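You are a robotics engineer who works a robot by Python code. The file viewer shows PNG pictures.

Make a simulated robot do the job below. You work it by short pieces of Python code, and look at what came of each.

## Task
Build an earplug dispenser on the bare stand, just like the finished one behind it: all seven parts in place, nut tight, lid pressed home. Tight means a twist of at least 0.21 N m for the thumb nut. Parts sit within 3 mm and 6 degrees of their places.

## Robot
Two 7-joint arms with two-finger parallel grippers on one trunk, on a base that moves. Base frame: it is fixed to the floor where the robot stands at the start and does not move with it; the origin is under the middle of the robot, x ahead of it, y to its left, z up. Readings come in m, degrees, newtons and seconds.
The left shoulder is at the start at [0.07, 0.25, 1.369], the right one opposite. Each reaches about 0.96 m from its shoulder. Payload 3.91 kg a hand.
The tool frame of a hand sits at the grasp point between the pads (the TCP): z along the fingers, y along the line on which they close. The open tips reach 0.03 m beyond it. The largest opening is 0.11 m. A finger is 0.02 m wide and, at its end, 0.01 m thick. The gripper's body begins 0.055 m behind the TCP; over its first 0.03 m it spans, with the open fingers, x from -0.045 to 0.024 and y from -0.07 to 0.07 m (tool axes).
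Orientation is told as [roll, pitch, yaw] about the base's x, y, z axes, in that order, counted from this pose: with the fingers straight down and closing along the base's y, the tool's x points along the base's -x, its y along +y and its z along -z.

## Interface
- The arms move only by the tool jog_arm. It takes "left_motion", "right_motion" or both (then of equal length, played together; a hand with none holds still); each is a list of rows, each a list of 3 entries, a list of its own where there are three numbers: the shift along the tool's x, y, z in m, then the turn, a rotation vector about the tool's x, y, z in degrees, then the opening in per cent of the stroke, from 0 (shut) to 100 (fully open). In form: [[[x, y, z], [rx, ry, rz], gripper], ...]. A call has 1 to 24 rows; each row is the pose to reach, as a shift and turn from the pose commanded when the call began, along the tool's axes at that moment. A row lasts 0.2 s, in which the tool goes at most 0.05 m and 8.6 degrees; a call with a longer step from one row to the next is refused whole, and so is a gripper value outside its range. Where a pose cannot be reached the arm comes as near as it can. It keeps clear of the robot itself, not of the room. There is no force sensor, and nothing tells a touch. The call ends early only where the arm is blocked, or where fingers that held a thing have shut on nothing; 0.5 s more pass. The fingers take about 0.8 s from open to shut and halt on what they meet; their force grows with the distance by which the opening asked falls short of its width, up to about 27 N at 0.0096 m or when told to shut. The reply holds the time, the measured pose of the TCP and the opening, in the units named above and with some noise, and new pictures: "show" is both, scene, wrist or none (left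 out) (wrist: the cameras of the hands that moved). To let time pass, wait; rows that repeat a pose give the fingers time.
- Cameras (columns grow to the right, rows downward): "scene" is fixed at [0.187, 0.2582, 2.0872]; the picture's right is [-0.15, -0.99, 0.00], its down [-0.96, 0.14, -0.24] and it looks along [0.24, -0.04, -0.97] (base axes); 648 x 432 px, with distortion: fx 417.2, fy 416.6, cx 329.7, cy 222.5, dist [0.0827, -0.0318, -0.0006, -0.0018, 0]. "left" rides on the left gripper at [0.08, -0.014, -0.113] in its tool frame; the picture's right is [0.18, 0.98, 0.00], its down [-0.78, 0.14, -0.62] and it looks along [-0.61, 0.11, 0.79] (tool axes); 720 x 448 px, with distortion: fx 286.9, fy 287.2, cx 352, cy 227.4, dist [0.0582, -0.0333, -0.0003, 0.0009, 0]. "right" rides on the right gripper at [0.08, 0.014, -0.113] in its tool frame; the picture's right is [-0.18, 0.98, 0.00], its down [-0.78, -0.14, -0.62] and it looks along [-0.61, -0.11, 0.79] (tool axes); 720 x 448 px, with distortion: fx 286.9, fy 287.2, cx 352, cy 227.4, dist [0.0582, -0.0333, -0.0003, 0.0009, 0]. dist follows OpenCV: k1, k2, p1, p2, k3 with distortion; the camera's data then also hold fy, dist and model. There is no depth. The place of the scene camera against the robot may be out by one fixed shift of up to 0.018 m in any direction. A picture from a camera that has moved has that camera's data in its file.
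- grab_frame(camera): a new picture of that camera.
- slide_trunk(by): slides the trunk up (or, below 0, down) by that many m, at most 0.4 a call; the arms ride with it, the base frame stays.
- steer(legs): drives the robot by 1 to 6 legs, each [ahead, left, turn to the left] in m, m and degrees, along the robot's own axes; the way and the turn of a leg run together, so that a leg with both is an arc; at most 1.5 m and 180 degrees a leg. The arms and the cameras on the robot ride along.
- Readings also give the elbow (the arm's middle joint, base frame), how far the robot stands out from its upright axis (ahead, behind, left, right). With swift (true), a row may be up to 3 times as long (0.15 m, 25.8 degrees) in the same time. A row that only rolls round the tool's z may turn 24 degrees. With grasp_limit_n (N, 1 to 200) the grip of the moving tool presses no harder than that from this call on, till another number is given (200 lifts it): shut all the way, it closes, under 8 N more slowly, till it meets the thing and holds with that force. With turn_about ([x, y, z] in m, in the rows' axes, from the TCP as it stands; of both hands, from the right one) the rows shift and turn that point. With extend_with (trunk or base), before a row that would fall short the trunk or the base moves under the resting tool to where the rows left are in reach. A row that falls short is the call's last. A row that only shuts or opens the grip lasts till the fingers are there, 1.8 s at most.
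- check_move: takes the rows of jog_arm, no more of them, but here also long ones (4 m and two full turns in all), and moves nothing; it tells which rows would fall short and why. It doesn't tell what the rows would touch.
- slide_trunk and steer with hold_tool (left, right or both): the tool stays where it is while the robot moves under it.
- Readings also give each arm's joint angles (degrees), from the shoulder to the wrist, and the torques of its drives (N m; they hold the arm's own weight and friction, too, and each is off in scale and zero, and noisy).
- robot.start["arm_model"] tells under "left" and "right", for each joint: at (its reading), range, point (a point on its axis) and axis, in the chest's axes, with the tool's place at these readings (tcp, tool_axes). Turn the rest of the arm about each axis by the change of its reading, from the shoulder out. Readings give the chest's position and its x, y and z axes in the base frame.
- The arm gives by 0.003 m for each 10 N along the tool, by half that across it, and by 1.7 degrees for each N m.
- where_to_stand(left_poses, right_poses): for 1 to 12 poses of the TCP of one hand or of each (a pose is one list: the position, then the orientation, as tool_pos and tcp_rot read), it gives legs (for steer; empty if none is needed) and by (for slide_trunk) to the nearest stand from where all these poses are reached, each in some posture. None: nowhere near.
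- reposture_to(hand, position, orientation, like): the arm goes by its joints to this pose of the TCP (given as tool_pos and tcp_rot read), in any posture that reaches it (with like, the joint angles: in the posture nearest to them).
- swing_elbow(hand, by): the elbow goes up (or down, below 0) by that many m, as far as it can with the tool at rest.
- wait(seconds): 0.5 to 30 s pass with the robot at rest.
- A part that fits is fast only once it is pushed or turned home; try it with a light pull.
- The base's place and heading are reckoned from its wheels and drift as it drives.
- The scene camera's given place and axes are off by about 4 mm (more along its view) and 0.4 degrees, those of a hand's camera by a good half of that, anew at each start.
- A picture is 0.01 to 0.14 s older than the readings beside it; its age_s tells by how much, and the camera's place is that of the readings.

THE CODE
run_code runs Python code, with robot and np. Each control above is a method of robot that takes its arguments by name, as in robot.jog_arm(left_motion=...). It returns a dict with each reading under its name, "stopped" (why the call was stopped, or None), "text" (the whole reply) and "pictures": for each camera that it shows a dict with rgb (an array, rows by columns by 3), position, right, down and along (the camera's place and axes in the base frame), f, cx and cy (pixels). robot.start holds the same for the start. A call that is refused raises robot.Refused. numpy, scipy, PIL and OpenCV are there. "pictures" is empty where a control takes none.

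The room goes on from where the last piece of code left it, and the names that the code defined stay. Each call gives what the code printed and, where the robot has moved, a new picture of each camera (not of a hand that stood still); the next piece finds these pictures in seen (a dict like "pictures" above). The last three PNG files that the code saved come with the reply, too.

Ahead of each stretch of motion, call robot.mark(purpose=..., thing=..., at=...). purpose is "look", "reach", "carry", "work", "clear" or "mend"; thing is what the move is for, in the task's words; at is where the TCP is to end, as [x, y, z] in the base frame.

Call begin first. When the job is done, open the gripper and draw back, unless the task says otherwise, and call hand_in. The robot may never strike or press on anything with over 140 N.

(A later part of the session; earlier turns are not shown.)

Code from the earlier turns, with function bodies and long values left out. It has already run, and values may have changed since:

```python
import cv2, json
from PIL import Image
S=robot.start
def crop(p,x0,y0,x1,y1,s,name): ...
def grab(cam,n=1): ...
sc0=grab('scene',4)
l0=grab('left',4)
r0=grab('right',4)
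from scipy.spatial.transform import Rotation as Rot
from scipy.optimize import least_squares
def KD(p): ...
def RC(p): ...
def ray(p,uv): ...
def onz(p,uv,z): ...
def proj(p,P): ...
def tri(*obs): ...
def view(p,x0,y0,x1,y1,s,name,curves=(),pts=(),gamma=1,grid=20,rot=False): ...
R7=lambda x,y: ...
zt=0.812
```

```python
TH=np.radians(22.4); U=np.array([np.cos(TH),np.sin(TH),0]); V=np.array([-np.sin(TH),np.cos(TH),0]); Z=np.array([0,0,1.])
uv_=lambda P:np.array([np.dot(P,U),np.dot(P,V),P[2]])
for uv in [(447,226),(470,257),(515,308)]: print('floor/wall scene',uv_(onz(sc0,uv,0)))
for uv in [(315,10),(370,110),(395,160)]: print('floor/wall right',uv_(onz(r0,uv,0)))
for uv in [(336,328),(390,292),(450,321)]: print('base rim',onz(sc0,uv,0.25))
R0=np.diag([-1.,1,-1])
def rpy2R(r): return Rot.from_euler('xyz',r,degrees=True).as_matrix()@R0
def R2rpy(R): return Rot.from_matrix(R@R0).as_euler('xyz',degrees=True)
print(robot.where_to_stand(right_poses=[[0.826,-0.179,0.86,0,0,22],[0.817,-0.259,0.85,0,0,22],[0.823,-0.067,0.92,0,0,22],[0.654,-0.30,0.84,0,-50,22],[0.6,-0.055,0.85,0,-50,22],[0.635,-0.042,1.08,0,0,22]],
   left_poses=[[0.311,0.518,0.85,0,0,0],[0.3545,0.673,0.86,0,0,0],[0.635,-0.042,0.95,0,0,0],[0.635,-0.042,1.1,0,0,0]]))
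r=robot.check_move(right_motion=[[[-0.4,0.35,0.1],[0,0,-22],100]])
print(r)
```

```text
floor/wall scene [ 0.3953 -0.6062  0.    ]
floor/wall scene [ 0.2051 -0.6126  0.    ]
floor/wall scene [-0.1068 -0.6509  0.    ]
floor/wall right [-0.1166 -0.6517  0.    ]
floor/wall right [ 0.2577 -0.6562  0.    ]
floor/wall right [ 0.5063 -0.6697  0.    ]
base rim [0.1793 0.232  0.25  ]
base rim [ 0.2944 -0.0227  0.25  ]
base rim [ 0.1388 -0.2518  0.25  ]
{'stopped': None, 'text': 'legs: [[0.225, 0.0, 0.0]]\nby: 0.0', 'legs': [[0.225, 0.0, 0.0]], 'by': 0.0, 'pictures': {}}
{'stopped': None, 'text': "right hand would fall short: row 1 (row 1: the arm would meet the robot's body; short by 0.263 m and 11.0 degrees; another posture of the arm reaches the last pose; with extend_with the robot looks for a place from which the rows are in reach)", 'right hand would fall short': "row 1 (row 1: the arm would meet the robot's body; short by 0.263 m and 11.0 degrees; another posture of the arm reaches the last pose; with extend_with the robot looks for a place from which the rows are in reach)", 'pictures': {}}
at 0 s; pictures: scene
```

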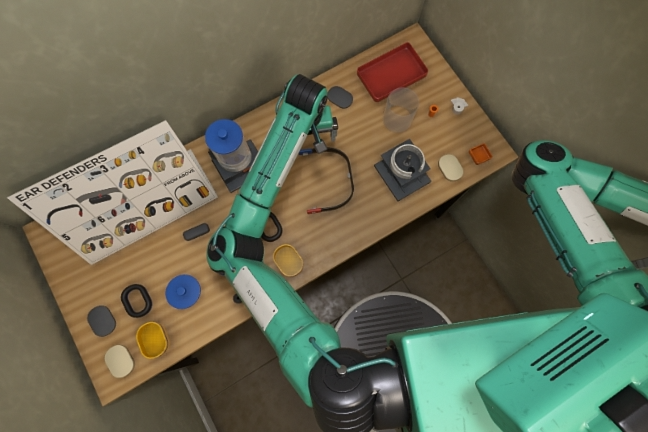

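```python
AM=S['arm_model']
def fk(h,q):
    m=AM[h]; R=np.eye(3); t=np.zeros(3); pts=[]
    for i in range(7):
        p=np.array(m['point'][i]); a=np.array(m['axis'][i]); a=a/np.linalg.norm(a)
        pts.append(R@p+t)
        Ri=Rot.from_rotvec(a*np.radians(q[i]-m['at'][i])).as_matrix()
        t=t+R@(p-Ri@p); R=R@Ri
    return R@np.array(m['tcp'])+t, R@np.array(m['tool_axes']).T, np.array(pts)
def ik(h,P,Rt,q0,w=1e-4):
    rg=np.array(AM[h]['range']); q0=np.clip(np.array(q0,float),rg[:,0]+1.1,rg[:,1]-1.1)
    def f(q):
        p,R,_=fk(h,q); return np.r_[(p-P)*10,Rot.from_matrix(R@Rt.T).as_rotvec(),w*(q-q0)]
    s=least_squares(f,q0,bounds=(rg[:,0]+1,rg[:,1]-1)); return s.x,np.linalg.norm(s.fun[:6])
def Rz(d): return Rot.from_euler('z',d,degrees=True).as_matrix()
def test(base,cz,h,poses,q):
    Rb=Rz(base[2]); c=np.array([base[0],base[1],cz])+Rb@[0.005,0,0]
    for n,ps in poses:
        q,e=ik(h,Rb.T@(np.array(ps[:3])-c),Rb.T@rpy2R(ps[3:]),q)
        pts=fk(h,q)[2]; print(h,n,q.round(0),round(e,3),'elbow uv',uv_(Rb@pts[3]+c).round(2),'wrist',uv_(Rb@pts[5]+c).round(2))
RP=[('spout',[0.826,-0.179,0.875,0,0,22]),('stand',[0.635,-0.042,0.93,0,0,22]),('cover',[0.817,-0.259,0.85,0,0,22]),('tube',[0.823,-0.067,0.92,0,0,22]),('tubeup',[0.635,-0.042,1.08,0,0,22]),('tray',[0.654,-0.30,0.84,0,-50,22]),('trayin',[0.6,-0.055,0.85,0,-50,22])]
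LP=[('nut',[0.311,0.518,0.85,0,0,22]),('lid',[0.3545,0.673,0.86,0,0,22]),('stand',[0.635,-0.042,0.95,0,0,0]),('lidup',[0.635,-0.042,1.1,0,0,0])]
for base,cz in [((0.09,0.04,22),1.37),((0.09,0.04,22),1.27),((0.12,0.0,10),1.3),((0.12,0.05,0),1.27)]:
    print(base,cz)
    test(base,cz,'right',RP,[54,30,-45,86,-56,110,-38]); test(base,cz,'left',LP,S['left_joint angles'])
```

```text
(0.09, 0.04, 22) 1.37
right spout [  49.   53.  -71.   70. -108.   68. -164.] 0.0 elbow uv [ 0.36 -0.56  1.21] wrist [ 0.7  -0.48  1.07]
right stand [  44.   54.  -73.  110. -121.   79. -126.] 0.0 elbow uv [ 0.34 -0.56  1.2 ] wrist [ 0.57 -0.28  1.12]
right cover [  48.   58.  -77.   67. -101.   61. -171.] 0.0 elbow uv [ 0.34 -0.58  1.22] wrist [ 0.66 -0.55  1.04]
right tube [  58.   46.  -78.   74. -108.   73. -152.] 0.0 elbow uv [ 0.41 -0.52  1.22] wrist [ 0.74 -0.38  1.11]
right tubeup [  63.   60.  -75.  120. -105.   89. -121.] 0.0 elbow uv [ 0.36 -0.59  1.28] wrist [ 0.57 -0.28  1.27]
right tray [ -37.   49.    2.  100. -158.   14. -153.] 0.0 elbow uv [ 0.02 -0.55  1.15] wrist [ 0.34 -0.53  0.96]
right trayin [ -24.   19.   -5.  113. -163.   37. -171.] 0.176 elbow uv [ 0.03 -0.38  1.02] wrist [ 0.39 -0.31  0.97]
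left nut [ 13.  61. -52. 111.  49. -71.  45.] 0.0 elbow uv [0.23 0.6  1.17] wrist [0.48 0.36 1.04]
left lid [ 21.  62. -47.  90.  62. -70.  21.] 0.0 elbow uv [0.26 0.6  1.19] wrist [0.58 0.49 1.05]
left stand [ 60. -22. -90.  55.  61. -82.  57.] 0.027 elbow uv [0.48 0.08 1.19] wrist [ 0.57 -0.28  1.14]
left lidup [ 71. -22. -81.  65.  67. -96.  62.] 0.0 elbow uv [0.51 0.08 1.26] wrist [ 0.57 -0.28  1.29]
(0.09, 0.04, 22) 1.27
right spout [  52.   59.  -65.   81. -107.   79. -160.] 0.0 elbow uv [ 0.35 -0.58  1.14] wrist [ 0.7  -0.48  1.07]
right stand [  50.   57.  -67.  118. -113.   90. -124.] 0.0 elbow uv [ 0.35 -0.58  1.13] wrist [ 0.57 -0.28  1.12]
right cover [  47.   65.  -64.   79. -105.   74. -168.] 0.0 elbow uv [ 0.31 -0.6   1.15] wrist [ 0.66 -0.55  1.04]
right tube [  58.   49.  -65.   83. -110.   87. -150.] 0.0 elbow uv [ 0.4  -0.54  1.13] wrist [ 0.74 -0.38  1.11]
right tubeup [  65.   59.  -61.  123.  -96.  103. -120.] 0.0 elbow uv [ 0.37 -0.58  1.19] wrist [ 0.57 -0.28  1.27]
right tray [  98.   98. -146.  113. -163.   14. -114.] 0.224 elbow uv [ 0.12 -0.64  1.25] wrist [ 0.37 -0.55  0.99]
right trayin [ -24.   18.   -0.  127. -163.   53. -171.] 0.154 elbow uv [ 0.03 -0.37  0.91] wrist [ 0.39 -0.31  0.97]
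left nut [ 20.  70. -51. 123.  57. -78.  49.] 0.0 elbow uv [0.24 0.62 1.13] wrist [0.48 0.36 1.04]
left lid [ 26.  70. -46. 100.  69. -77.  25.] 0.0 elbow uv [0.25 0.62 1.14] wrist [0.58 0.49 1.05]
left stand [ 64. -22. -81.  62.  60. -95.  59.] 0.0 elbow uv [0.5  0.08 1.12] wrist [ 0.57 -0.28  1.14]
left lidup [  82.  -22.  -78.   66.   77. -101.   64.] 0.0 elbow uv [0.53 0.08 1.23] wrist [ 0.57 -0.28  1.29]
(0.12, 0.0, 10) 1.3
right spout [  61.   39.  -77.   73. -110.   78. -158.] 0.0 elbow uv [ 0.35 -0.6   1.15] wrist [ 0.7  -0.48  1.07]
right stand [  58.   36.  -79.  109. -116.   90. -122.] 0.0 elbow uv [ 0.36 -0.58  1.13] wrist [ 0.57 -0.28  1.12]
right cover [  57.   46.  -75.   74. -109.   75. -165.] 0.0 elbow uv [ 0.31 -0.62  1.14] wrist [ 0.66 -0.55  1.04]
right tube [  65.   29.  -76.   73. -111.   85. -149.] 0.0 elbow uv [ 0.41 -0.55  1.15] wrist [ 0.74 -0.38  1.11]
right tubeup [  71.   37.  -72.  115. -101.  102. -117.] 0.0 elbow uv [ 0.38 -0.59  1.2 ] wrist [ 0.57 -0.28  1.27]
right tray [ -19.   55.  -15.  113. -163.   29. -146.] 0.0 elbow uv [ 0.   -0.61  1.07] wrist [ 0.34 -0.53  0.96]
right trayin [ -12.   19.  -20.  119. -163.   51. -171.] 0.247 elbow uv [ 0.04 -0.41  0.92] wrist [ 0.4  -0.33  0.97]
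left nut [ 26.  92. -77. 123.  57. -48.  56.] 0.0 elbow uv [0.32 0.57 1.3 ] wrist [0.48 0.36 1.04]
left lid [ 30.  92. -73. 100.  84. -48.  22.] 0.0 elbow uv [0.33 0.57 1.3 ] wrist [0.58 0.49 1.05]
left stand [ 65.   1. -85.  85.  65. -92.  73.] 0.0 elbow uv [0.59 0.09 1.14] wrist [ 0.57 -0.28  1.14]
left lidup [  76.   -0.  -76.   90.   75. -104.   77.] 0.0 elbow uv [0.61 0.08 1.21] wrist [ 0.57 -0.28  1.29]
(0.12, 0.05, 0) 1.27
right spout [  67.   29.  -80.   66. -108.   80. -166.] 0.0 elbow uv [ 0.34 -0.55  1.13] wrist [ 0.7  -0.48  1.07]
right stand [  64.   31.  -81.  106. -112.   91. -129.] 0.0 elbow uv [ 0.32 -0.55  1.12] wrist [ 0.57 -0.28  1.12]
right cover [  74.   36.  -99.   65.  -94.   68. -171.] 0.001 elbow uv [ 0.31 -0.58  1.18] wrist [ 0.66 -0.55  1.04]
right tube [  80.   20.  -98.   66.  -94.   76. -155.] 0.0 elbow uv [ 0.4  -0.51  1.2 ] wrist [ 0.74 -0.38  1.11]
right tubeup [  93.   33.  -94.  110.  -88.   87. -124.] 0.0 elbow uv [ 0.34 -0.57  1.29] wrist [ 0.57 -0.28  1.27]
right tray [  18.   68.  -55.  110. -163.   24. -131.] 0.0 elbow uv [ 0.02 -0.62  1.12] wrist [ 0.34 -0.53  0.96]
right trayin [  -4.   21.  -27.  120. -163.   56. -171.] 0.16 elbow uv [ 0.04 -0.38  0.89] wrist [ 0.39 -0.31  0.97]
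left nut [ 32. 102. -94. 134.  45. -42.  74.] 0.0 elbow uv [0.41 0.58 1.33] wrist [0.48 0.36 1.04]
left lid [ 37. 107. -91. 112.  82. -37.  31.] 0.0 elbow uv [0.38 0.59 1.35] wrist [0.58 0.49 1.05]
left stand [ 75.   6. -92.  89.  76. -86.  84.] 0.0 elbow uv [0.66 0.08 1.17] wrist [ 0.57 -0.28  1.14]
left lidup [ 86.   6. -83.  92.  87. -97.  86.] 0.0 elbow uv [0.67 0.07 1.25] wrist [ 0.57 -0.28  1.29]
at 0 s; pictures: none, as the robot has not moved
```

```python
def ik_center(h,P,Rt,q0):
    rg=np.array(AM[h]['range']); mid=rg.mean(1); half=(rg[:,1]-rg[:,0])/2
    q0=np.clip(np.array(q0,float),rg[:,0]+1.1,rg[:,1]-1.1)
    def f(q):
        p,R,_=fk(h,q); m=half-np.abs(q-mid)
        return np.r_[(p-P)*10,Rot.from_matrix(R@Rt.T).as_rotvec(),0.03*np.exp(-m/20)]
    s=least_squares(f,q0,bounds=(rg[:,0]+1,rg[:,1]-1),max_nfev=60); return s.x,np.linalg.norm(s.fun[:6])
def test2(base,cz,h,poses,q00):
    Rb=Rz(base[2]); c=np.array([base[0],base[1],cz])+Rb@[0.005,0,0]
    for n,ps in poses:
        q,e=ik_center(h,Rb.T@(np.array(ps[:3])-c),Rb.T@rpy2R(ps[3:]),q00)
        pts=fk(h,q)[2]; print(' ',h,n,q.round(0),round(e,3),'elbow uv',uv_(Rb@pts[3]+c).round(2))
RP[5]=('tray',[0.635,-0.31,0.845,0,-42,22]);RP[6]=('trayin',[0.58,-0.064,0.855,0,-42,22])
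for base,cz in [((0.07,0.04,22),1.33),((0.08,0.06,12),1.33),((0.08,0.10,12),1.33),((0.10,0.10,0),1.33)]:
    print(base,cz)
    test2(base,cz,'right',RP,[50,0,50,100,130,90,30]); test2(base,cz,'left',LP,S['left_joint angles'])
```

```text
(0.07, 0.04, 22) 1.33
  right spout [ 53. -11.  71.  70. 127.  87. 126.] 0.0 elbow uv [ 0.47 -0.19  1.1 ]
  right stand [ 17. -22.  25. 111. 150. 114. 147.] 0.019 elbow uv [ 0.28 -0.1   0.98]
  right cover [ 74.  -2. 113.  67.  97.  63. 110.] 0.0 elbow uv [ 0.53 -0.25  1.21]
  right tube [ 46. -15.  48.  73. 139.  98. 142.] 0.0 elbow uv [ 0.44 -0.16  1.07]
  right tubeup [ 20. -22.  13. 127. 142. 114. 145.] 0.412 elbow uv [ 0.29 -0.1   0.99]
  right tray [ 75.   6. 138. 107. 154.  86.  37.] 0.002 elbow uv [ 0.53 -0.3   1.21]
  right trayin [-20. -15.   8. 121. 163.  57. 171.] 0.254 elbow uv [ 0.04 -0.14  0.96]
  left nut [ 44.  67. -85. 114.  57. -65.  54.] 0.0 elbow uv [0.28 0.62 1.21]
  left lid [ 47.  68. -77.  92.  72. -64.  27.] 0.0 elbow uv [0.28 0.62 1.22]
  left stand [ 65. -22. -90.  56.  66. -82.  57.] 0.058 elbow uv [0.48 0.09 1.18]
  left lidup [ 85. -22. -90.  62.  85. -88.  62.] 0.019 elbow uv [0.51 0.09 1.3 ]
(0.08, 0.06, 12) 1.33
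  right spout [ 48. -12.  52.  62. 138.  90. 134.] 0.0 elbow uv [ 0.43 -0.22  1.08]
  right stand [ 16. -22.  14. 106. 153. 114. 150.] 0.02 elbow uv [ 0.27 -0.11  0.98]
  right cover [ 53.  -9.  70.  60. 127.  83. 123.] 0.0 elbow uv [ 0.45 -0.25  1.1 ]
  right tube [ 45. -17.  35.  66. 144.  99. 147.] 0.0 elbow uv [ 0.42 -0.18  1.07]
  right tubeup [ 18. -22.   3. 123. 146. 114. 148.] 0.418 elbow uv [ 0.28 -0.11  0.99]
  right tray [ 77.  -3. 136. 104. 152.  81.  38.] 0.001 elbow uv [ 0.5  -0.3   1.23]
  right trayin [-17. -12.  -1. 118. 163.  59. 171.] 0.256 elbow uv [ 0.04 -0.13  0.95]
  left nut [ 26.  78. -73. 121.  51. -59.  63.] 0.0 elbow uv [0.33 0.63 1.24]
  left lid [ 28.  82. -67. 101.  73. -55.  33.] 0.0 elbow uv [0.32 0.64 1.27]
  left stand [ 70. -13. -94.  64.  73. -82.  67.] 0.001 elbow uv [0.55 0.08 1.2 ]
  left lidup [ 90. -12. -97.  71.  92. -84.  71.] 0.001 elbow uv [0.57 0.09 1.33]
(0.08, 0.1, 12) 1.33
  right spout [ 51. -10.  59.  62. 133.  88. 129.] 0.0 elbow uv [ 0.46 -0.2   1.09]
  right stand [ 17. -22.  20. 107. 151. 114. 143.] 0.014 elbow uv [ 0.29 -0.08  0.98]
  right cover [ 66.  -6.  96.  58. 106.  71. 114.] 0.001 elbow uv [ 0.5  -0.24  1.17]
  right tube [ 46. -15.  40.  67. 143.  98. 142.] 0.0 elbow uv [ 0.44 -0.16  1.07]
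  right tubeup [ 20. -22.   9. 124. 144. 114. 141.] 0.41 elbow uv [ 0.31 -0.08  0.99]
  right tray [ 76.   2. 134. 101. 150.  83.  39.] 0.001 elbow uv [ 0.51 -0.29  1.22]
  right trayin [-18. -10.   2. 119. 163.  58. 171.] 0.319 elbow uv [ 0.05 -0.11  0.95]
  left nut [ 29.  74. -78. 125.  47. -63.  69.] 0.0 elbow uv [0.36 0.66 1.22]
  left lid [ 30.  81. -69. 106.  68. -56.  41.] 0.0 elbow uv [0.34 0.67 1.26]
  left stand [ 68. -19. -93.  56.  71. -83.  65.] 0.001 elbow uv [0.54 0.08 1.19]
  left lidup [ 88. -18. -95.  64.  90. -86.  70.] 0.001 elbow uv [0.57 0.09 1.32]
(0.1, 0.1, 0) 1.33
  right spout [ 49. -14.  40.  52. 142.  89. 138.] 0.0 elbow uv [ 0.41 -0.24  1.09]
  right stand [ 16. -22.   3. 101. 155. 114. 150.] 0.019 elbow uv [ 0.27 -0.11  0.98]
  right cover [ 52. -10.  54.  49. 135.  83. 129.] 0.0 elbow uv [ 0.42 -0.27  1.1 ]
  right tube [ 46. -20.  24.  57. 149.  97. 150.] 0.001 elbow uv [ 0.41 -0.2   1.08]
  right tubeup [ 18. -22.  -6. 120. 151. 114. 149.] 0.42 elbow uv [ 0.28 -0.11  0.98]
  right tray [ 79. -10. 135.  99. 148.  77.  38.] 0.001 elbow uv [ 0.48 -0.3   1.24]
  right trayin [-14. -22.   0. 115. 163.  63. 153.] 0.291 elbow uv [ 0.09 -0.04  0.97]
  left nut [  8.  88. -72. 130.  36. -48.  85.] 0.0 elbow uv [0.45 0.62 1.3 ]
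  left lid [ 14.  97. -73. 112.  69. -34.  50.] 0.0 elbow uv [0.44 0.63 1.36]
  left stand [ 73.  -3. -98.  74.  76. -79.  80.] 0.0 elbow uv [0.63 0.08 1.22]
  left lidup [  93.   -2. -100.   81.   95.  -80.   83.] 0.0 elbow uv [0.65 0.08 1.35]
at 0 s; pictures: none, as the robot has not moved
```

```python
for base,cz in [((0.12,0.10,0),1.37),((0.12,0.09,5),1.37)]:
    print(base,cz)
    test2(base,cz,'right',RP,[50,25,-60,100,60,-90,30]); test2(base,cz,'left',LP,S['left_joint angles'])
for d in [(0.15,0.1,0),(0.2,0.15,0),(0.25,0.15,-0.02),(0.3,0.2,-0.03)]:
    print(d,robot.check_move(right_motion=[[[-d[0],d[1],-d[2]],[0,0,-10],100]])['text'])
print(uv_(onz(sc0,(167,120),1.05)),uv_(onz(sc0,(217,197),0.815)))
```

```text
(0.12, 0.1, 0) 1.37
  right spout [ 59.  27. -78.  53.  69. -72.   4.] 0.0 elbow uv [ 0.35 -0.49  1.19]
  right stand [ 67.  35. -99. 101.  67. -72.  48.] 0.0 elbow uv [ 0.32 -0.53  1.24]
  right cover [ 60.  32. -84.  49.  77. -66.  -4.] 0.0 elbow uv [ 0.32 -0.51  1.2 ]
  right tube [ 68.  21. -92.  59.  77. -72.  18.] 0.0 elbow uv [ 0.4  -0.46  1.23]
  right tubeup [  89.   38. -104.  111.   84.  -76.   52.] 0.0 elbow uv [ 0.33 -0.55  1.36]
  right tray [ 13.  64. -54.  96.  35. -18.  27.] 0.0 elbow uv [ 0.03 -0.56  1.19]
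  right trayin [ 18.  46. -68. 112.  -1. -49.  58.] 0.0 elbow uv [ 0.11 -0.5   1.1 ]
  left nut [  5.  84. -75. 125.  30. -46.  88.] 0.0 elbow uv [0.47 0.61 1.31]
  left lid [  9.  93. -73. 108.  63. -30.  54.] 0.0 elbow uv [0.47 0.62 1.38]
  left stand [ 68.  -3. -97.  75.  70. -79.  81.] 0.0 elbow uv [0.64 0.08 1.22]
  left lidup [  88.   -2. -100.   84.   89.  -80.   86.] 0.0 elbow uv [0.67 0.07 1.36]
(0.12, 0.09, 5) 1.37
  right spout [ 58.  35. -79.  60.  71. -71.   9.] 0.0 elbow uv [ 0.35 -0.51  1.19]
  right stand [ 66.  41. -98. 104.  66. -72.  52.] 0.0 elbow uv [ 0.34 -0.54  1.24]
  right cover [ 52.  39. -71.  56.  69. -69.  -1.] 0.0 elbow uv [ 0.31 -0.53  1.18]
  right tube [ 67.  28. -90.  65.  76. -72.  22.] 0.0 elbow uv [ 0.4  -0.49  1.23]
  right tubeup [  88.   44. -104.  115.   82.  -77.   55.] 0.0 elbow uv [ 0.35 -0.56  1.36]
  right tray [ 14.  71. -61.  99.   8. -15.  60.] 0.0 elbow uv [ 0.07 -0.59  1.23]
  right trayin [ 15.  49. -66. 114.  -5. -50.  64.] 0.0 elbow uv [ 0.13 -0.52  1.11]
  left nut [  9.  81. -72. 124.  36. -50.  79.] 0.0 elbow uv [0.42 0.62 1.29]
  left lid [ 12.  89. -68. 106.  66. -38.  46.] 0.0 elbow uv [0.42 0.63 1.35]
  left stand [ 66.  -7. -96.  71.  69. -80.  77.] 0.0 elbow uv [0.61 0.08 1.21]
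  left lidup [ 87.  -6. -99.  81.  88. -81.  82.] 0.0 elbow uv [0.64 0.08 1.35]
(0.15, 0.1, 0) every row is in reach
(0.2, 0.15, 0) every row is in reach
(0.25, 0.15, -0.02) every row is in reach
(0.3, 0.2, -0.03) right hand would fall short: row 1 (row 1: the arm would meet the robot's body; short by 0.026 m and 1.0 degrees; another posture of the arm reaches the last pose; with extend_with the robot looks for a place from which the rows are in reach)
[0.9606 0.2635 1.05  ] [0.7988 0.2683 0.815 ]
at 0 s; pictures: scene
```

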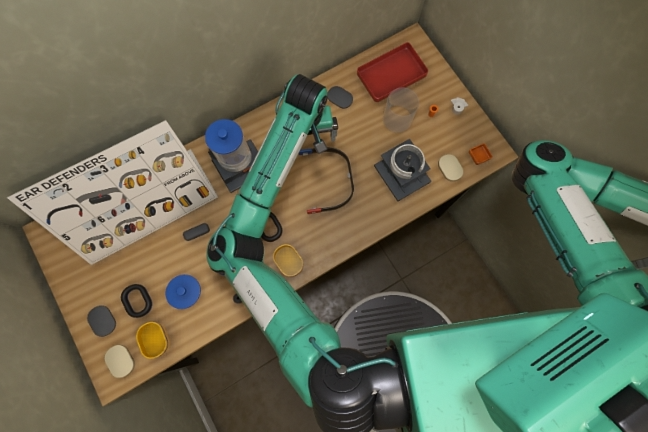

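```python
ST=dict(S)
def upd(r,show=True):
    for k,v in r.items():
        if k!='pictures': ST[k]=v
    if show: print(r['text'])
    return r
robot.mark(purpose='reach',thing='bare stand and its parts',at=[0.334,-0.433,1.11])
r=upd(robot.steer(legs=[[0.12,0.10,0]]))
sc1=grab('scene',3); l1=grab('left',3); r1=grab('right',3)
view(l1,400,0,720,260,4,'a.png',gamma=0.7)
```

```text
t: 2.0
left_tool_pos: [0.7767, 0.3321, 1.097]
left_tcp_rot: [0.1, 0.1, -0.1]
left_finger_gap: 0.1104
left_joint angles: [54.5, 29.9, -44.9, 86.4, 55.9, -109.7, 38.0]
left_joint torques: [27.52, 2.65, 5.54, 6.49, 0.04, 0.08, -0.27]
left_elbow: [0.4842, 0.5352, 1.1762]
right_tool_pos: [0.3313, -0.4345, 1.1108]
right_tcp_rot: [0.1, 0.1, 0.0]
right_finger_gap: 0.11
right_joint angles: [67.5, -2.0, 91.6, 136.7, 107.5, 104.6, 47.2]
right_joint torques: [16.06, 3.89, -6.96, 3.28, 0.05, -0.1, -0.09]
right_elbow: [0.5587, -0.1591, 1.2135]
trunk travel left (down, up): [-0.804, 0.136]
robot x, y, heading: [0.1193, 0.1009, 0.2]
stands out: [0.714, 0.29, 0.525, 0.603]
chest position: [0.1233, 0.0988, 1.369]
chest axes: [[1.0, 0.0, -0.0036], [0.0, 1.0, 0.0002], [0.0036, -0.0002, 1.0]]
at 2 s; pictures: scene, right, left, a.png
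```

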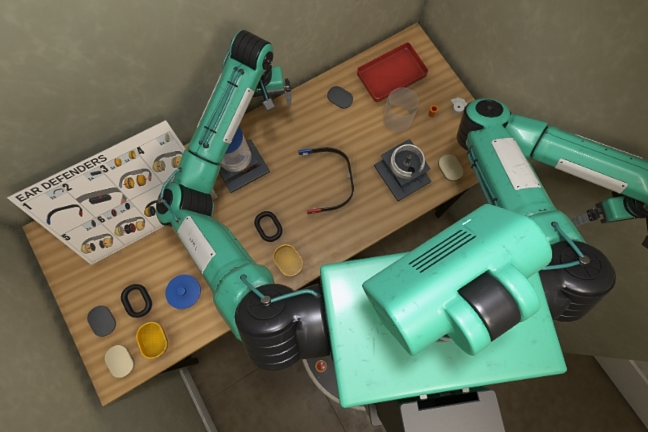

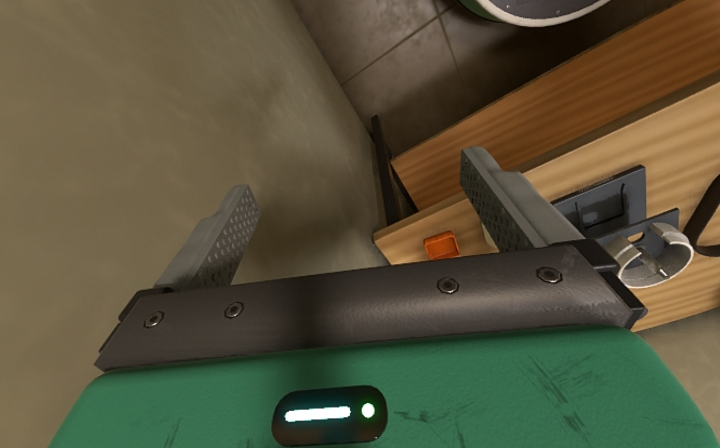

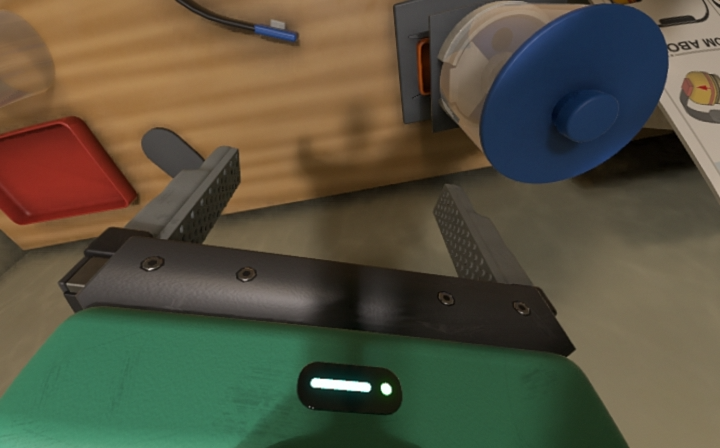

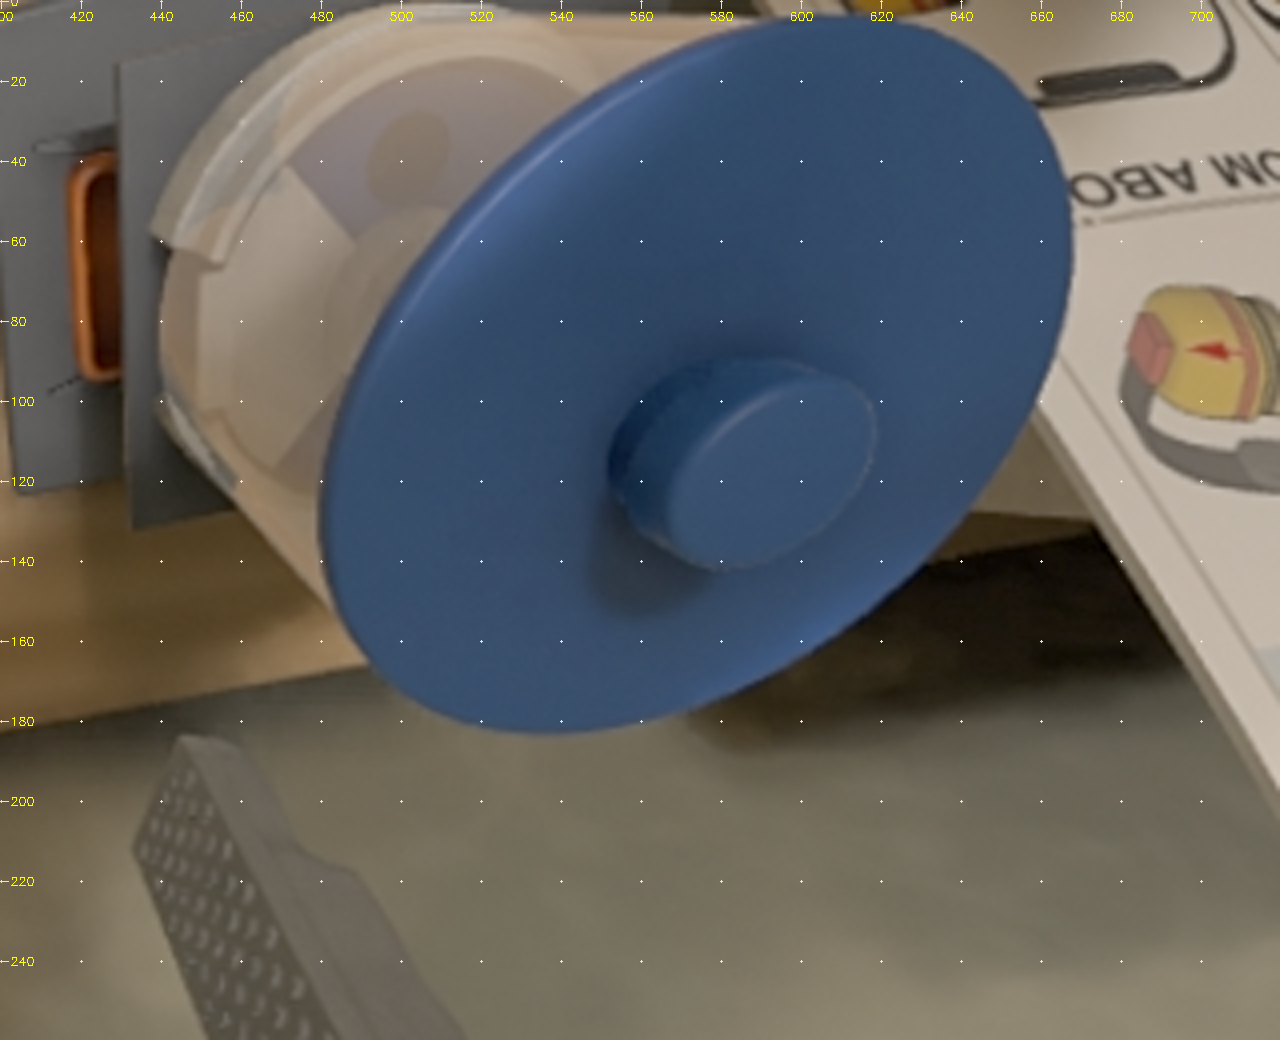

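```python
from scipy.interpolate import PchipInterpolator
from scipy.spatial.transform import Slerp
CMD={}; GR={'left':100,'right':100}
def meas(h): return np.array(ST[h+'_tool_pos']),rpy2R(ST[h+'_tcp_rot'])
def sync(h): CMD[h]=meas(h)
sync('left');sync('right')
def asR(r): 
    r=np.array(r,float); return r if r.shape==(3,3) else rpy2R(r)
def pathfun(h,wps,v,w):
    P=[CMD[h][0]]+[np.array(x[0],float) for x in wps]; Rs=[CMD[h][1]]+[asR(x[1]) for x in wps]
    G=[GR[h]]
    for x in wps: G.append(x[2] if len(x)>2 else G[-1])
    d=[max(np.linalg.norm(P[i+1]-P[i])/v,np.degrees(Rot.from_matrix(Rs[i].T@Rs[i+1]).magnitude())/w,1e-3) for i in range(len(wps))]
    s=np.r_[0,np.cumsum(d)]; L=s[-1]; s=s/L
    fp=PchipInterpolator(s,np.array(P)); fr=Slerp(s,Rot.from_matrix(Rs))
    return (lambda t:(fp(t),fr(min(max(t,0),1)).as_matrix(),float(np.interp(t,s,G)))),L
def ease(n):
    if n<=2: return np.arange(1,n+1)/n
    k=np.arange(n); wv=np.minimum(1,np.minimum((k+1)/2.2,(n-k)/2.8)); return np.cumsum(wv)/wv.sum()
def torows(h,poses):
    p0,Rc=CMD[h]
    return [[[float(x) for x in Rc.T@(p-p0)],[float(x) for x in Rot.from_matrix(Rc.T@R).as_rotvec(degrees=True)],float(np.clip(g,0,100))] for p,R,g in poses]
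def stepsok(h,poses,v,w):
    pp,Rp=CMD[h]
    for p,R,g in poses:
        if np.linalg.norm(p-pp)>min(v*1.05,0.0495) or np.degrees(Rot.from_matrix(Rp.T@R).magnitude())>min(w*1.05,8.5): return False
        pp,Rp=p,R
    return True
def brief(r,hs):
    print('t',r.get('t'),'stopped:',r['stopped'])
    for h in hs:
        p,R=meas(h); print(' ',h,p,ST[h+'_tcp_rot'],'gap',ST[h+'_finger_gap'],'meas-cmd mm',((p-CMD[h][0])*1000).round(1),'\n    q',ST[h+'_joint angles'],'tq',ST[h+'_joint torques'],'elbow uv',uv_(np.array(ST[h+'_elbow'])).round(3))
    print('  chest',ST['chest position'],{k:v for k,v in r.items() if k not in S})
def go(left=None,right=None,v=0.045,w=8,n=1,check=False,hold=0):
    W={h:x for h,x in (('left',left),('right',right)) if x is not None}
    F={h:pathfun(h,x,v,w) for h,x in W.items()}
    n=max(n,int(np.ceil(max(f[1] for f in F.values())-1e-6)))
    while True:
        PS={h:[f[0](t) for t in ease(n)] for h,f in F.items()}
        if all(stepsok(h,PS[h],v,w) for h in PS): break
        n+=1
    for h in PS: PS[h]+= [PS[h][-1]]*hold
    assert n+hold<=24,n
    kw={h+'_motion':torows(h,PS[h]) for h in PS}
    c=robot.check_move(**kw)['text']
    if check or 'every row is in reach' not in c: print(n,'rows; NOT MOVED:',c); return None
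    r=upd(robot.jog_arm(**kw),False)
    for h in PS: CMD[h]=PS[h][-1][:2]; GR[h]=PS[h][-1][2]
    brief(r,PS); return r
SH={}
def shot(h,name,n=4):
    p=grab(h,n); p['hand']=h
    if h!='scene': p['tcp']=meas(h); p['cmd']=CMD[h]; p['gap']=ST[h+'_finger_gap']
    SH[name]=p; return p
robot.mark(purpose='look',thing='finished dispenser',at=[0.58,0.39,0.93])
go(left=[([0.66,0.33,1.04],[0,-18,12]),([0.58,0.39,0.93],[0,-42,27])],right=[([0.575,-0.29,1.09],[0,0,12])])
l2=shot('left','l2'); r2=shot('right','r2'); sc2=shot('scene','sc2')
view(l2,220,100,500,290,4.5,'a.png',gamma=0.6,rot=True,grid=0)
view(r2,200,0,720,300,2.8,'b.png',gamma=0.7)
```

```text
t 6.2 stopped: None
  left [0.5773 0.3911 0.9286] [-0.1, -41.9, 27.1] gap 0.1104 meas-cmd mm [-2.7  1.1 -1.4] 
    q [18.1, 51.3, -60.6, 122.8, -2.6, -85.5, 93.2] tq [12.4, 7.5, 3.94, 8.03, -0.37, 0.03, -0.38] elbow uv [0.505 0.493 1.124]
  right [ 0.5769 -0.2916  1.0898] [-0.2, 0.1, 12.1] gap 0.11 meas-cmd mm [ 1.9 -1.6 -0.2] 
    q [117.6, -20.7, 137.2, 120.2, 81.9, 46.7, 82.5] tq [22.02, 1.91, -6.59, -0.79, 0.02, -0.05, -0.14] elbow uv [ 0.483 -0.223  1.532]
  chest [0.1229, 0.0995, 1.37] {"left joints allow a turn about the tool's z of": [310.0, -150.0], "right joints allow a turn about the tool's z of": [10.0, -260.0]}
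at 6 s; pictures: scene, right, left, a.png, b.png
```

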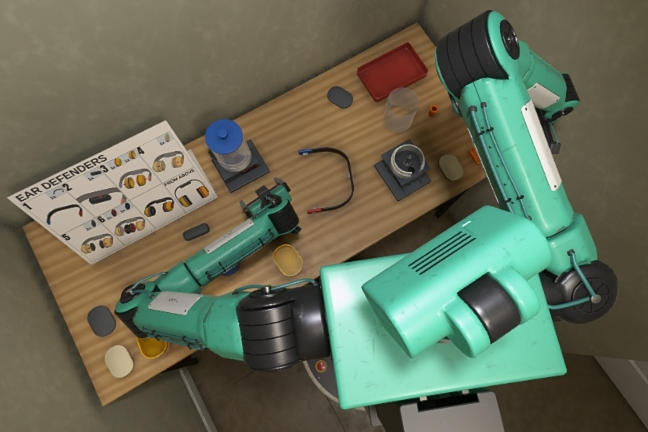

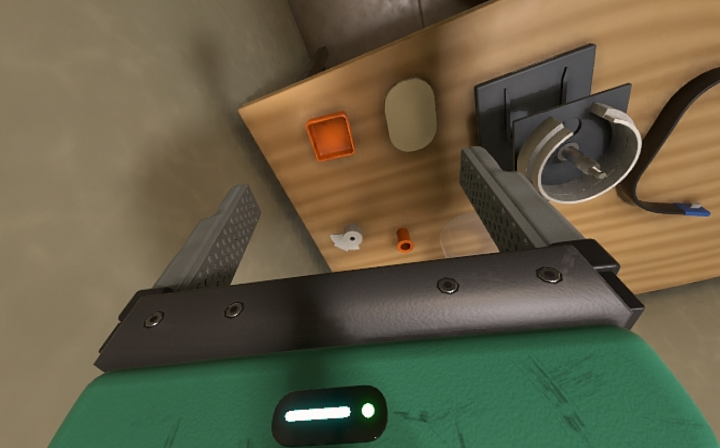

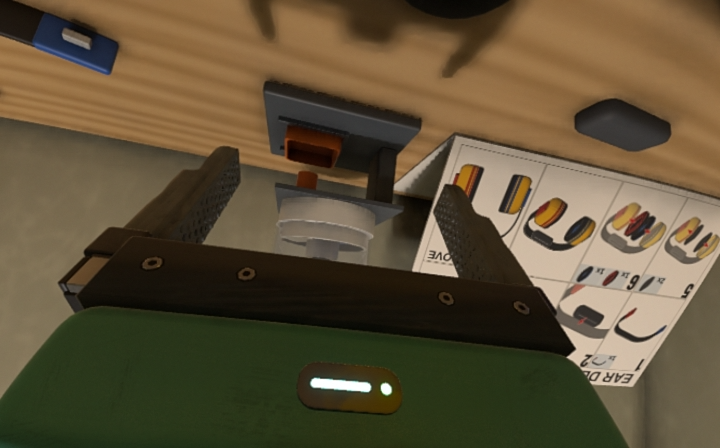

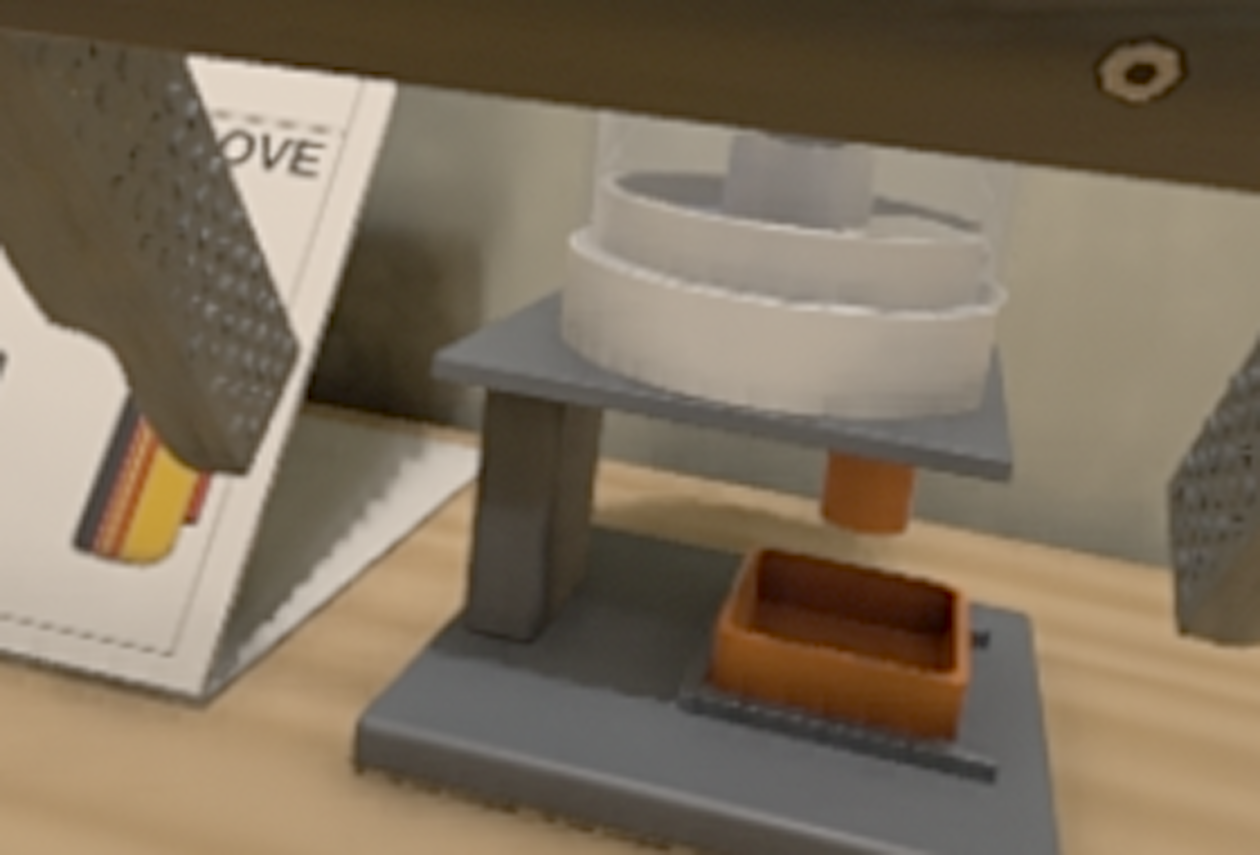

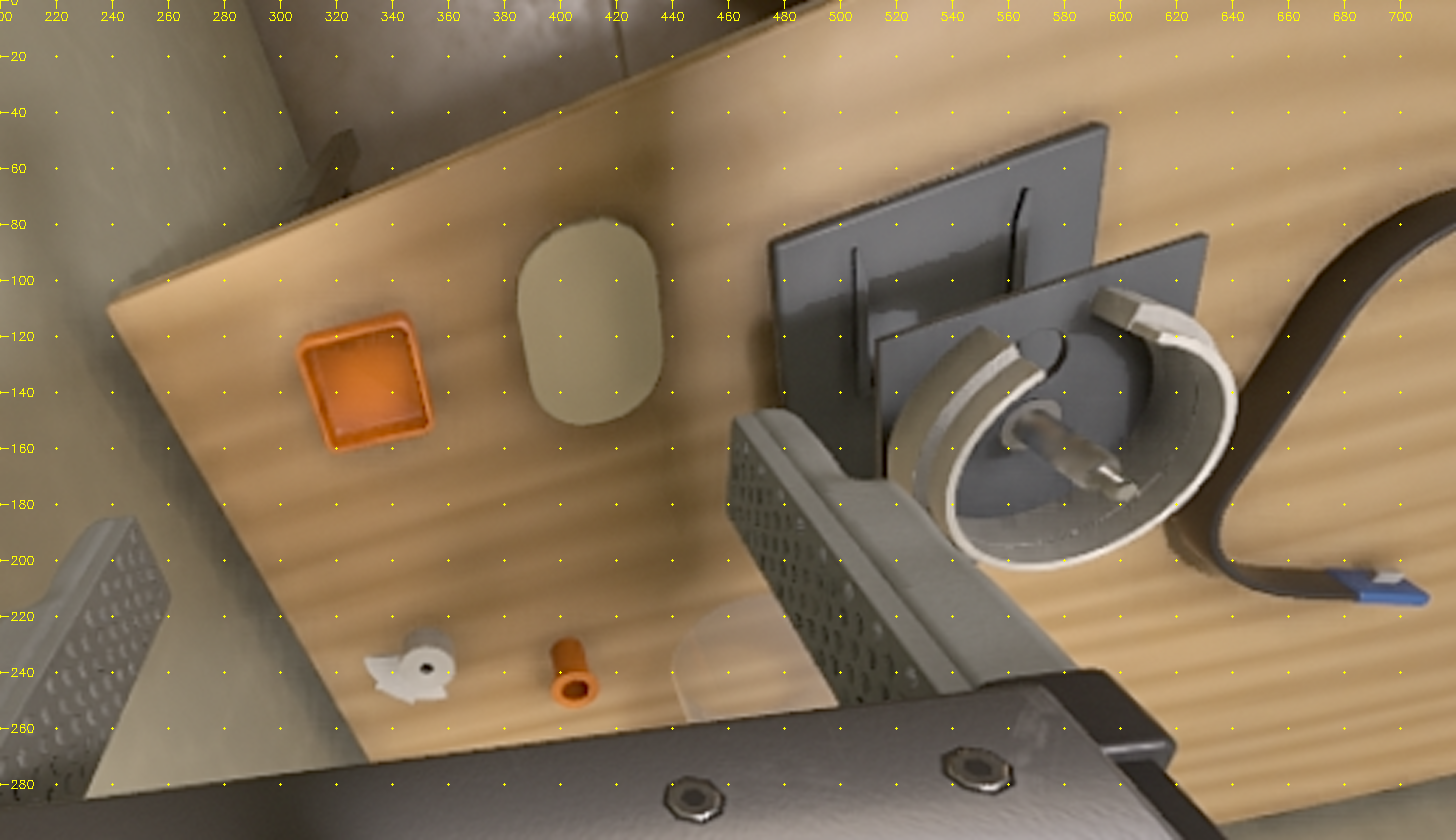

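```python
def chest(): return np.array(ST['chest position']),np.array(ST['chest axes']).T
def ikw(h,P,rpy,q0):
    c,Rc=chest(); return ik_center(h,Rc.T@(np.array(P)-c),Rc.T@asR(rpy),q0)
def fkw(h,q):
    c,Rc=chest(); p,R,pts=fk(h,q); return Rc@p+c,Rc@R,pts@Rc.T+c
q0=np.array(ST['right_joint angles'])
q1,e=ikw('right',[0.74,-0.17,1.06],[0,0,22],[50,25,-60,100,60,-90,30]); print(q1,e)
for t in np.linspace(0,1,11):
    p,R,pts=fkw('right',q0+(q1-q0)*t); print(round(t,1),uv_(p).round(2),uv_(pts[3]).round(2),uv_(pts[5]).round(2))
view(r2,490,60,650,220,7,'a.png',gamma=0.7,grid=10)
view(r2,320,210,430,265,12,'b.png',gamma=1,grid=10)
view(l2,250,70,430,270,6,'c.png',gamma=0.6,grid=10)
```

```text
[  85.146    45.1159 -100.9317   91.6488   86.1206  -75.7465   25.342 ] 4.788666777590893e-05
0.0 [ 0.42 -0.49  1.09] [ 0.48 -0.22  1.53] [ 0.42 -0.49  1.28]
0.1 [ 0.31 -0.68  1.21] [ 0.48 -0.27  1.53] [ 0.34 -0.58  1.37]
0.2 [ 0.17 -0.76  1.4 ] [ 0.47 -0.32  1.51] [ 0.26 -0.62  1.49]
0.3 [ 0.06 -0.73  1.62] [ 0.46 -0.37  1.5 ] [ 0.2  -0.61  1.6 ]
0.4 [ 0.05 -0.6   1.83] [ 0.45 -0.4   1.49] [ 0.19 -0.54  1.71]
0.5 [ 0.16 -0.43  1.95] [ 0.43 -0.44  1.47] [ 0.24 -0.46  1.78]
0.6 [ 0.36 -0.28  1.95] [ 0.41 -0.47  1.44] [ 0.34 -0.38  1.8 ]
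0.7 [ 0.58 -0.2   1.82] [ 0.39 -0.5   1.42] [ 0.47 -0.33  1.74]
0.8 [ 0.73 -0.22  1.57] [ 0.36 -0.53  1.39] [ 0.58 -0.33  1.62]
0.9 [ 0.75 -0.31  1.29] [ 0.33 -0.55  1.37] [ 0.64 -0.37  1.44]
1.0 [ 0.62 -0.44  1.06] [ 0.29 -0.57  1.34] [ 0.62 -0.44  1.25]
at 6 s; pictures: a.png, b.png, c.png
```

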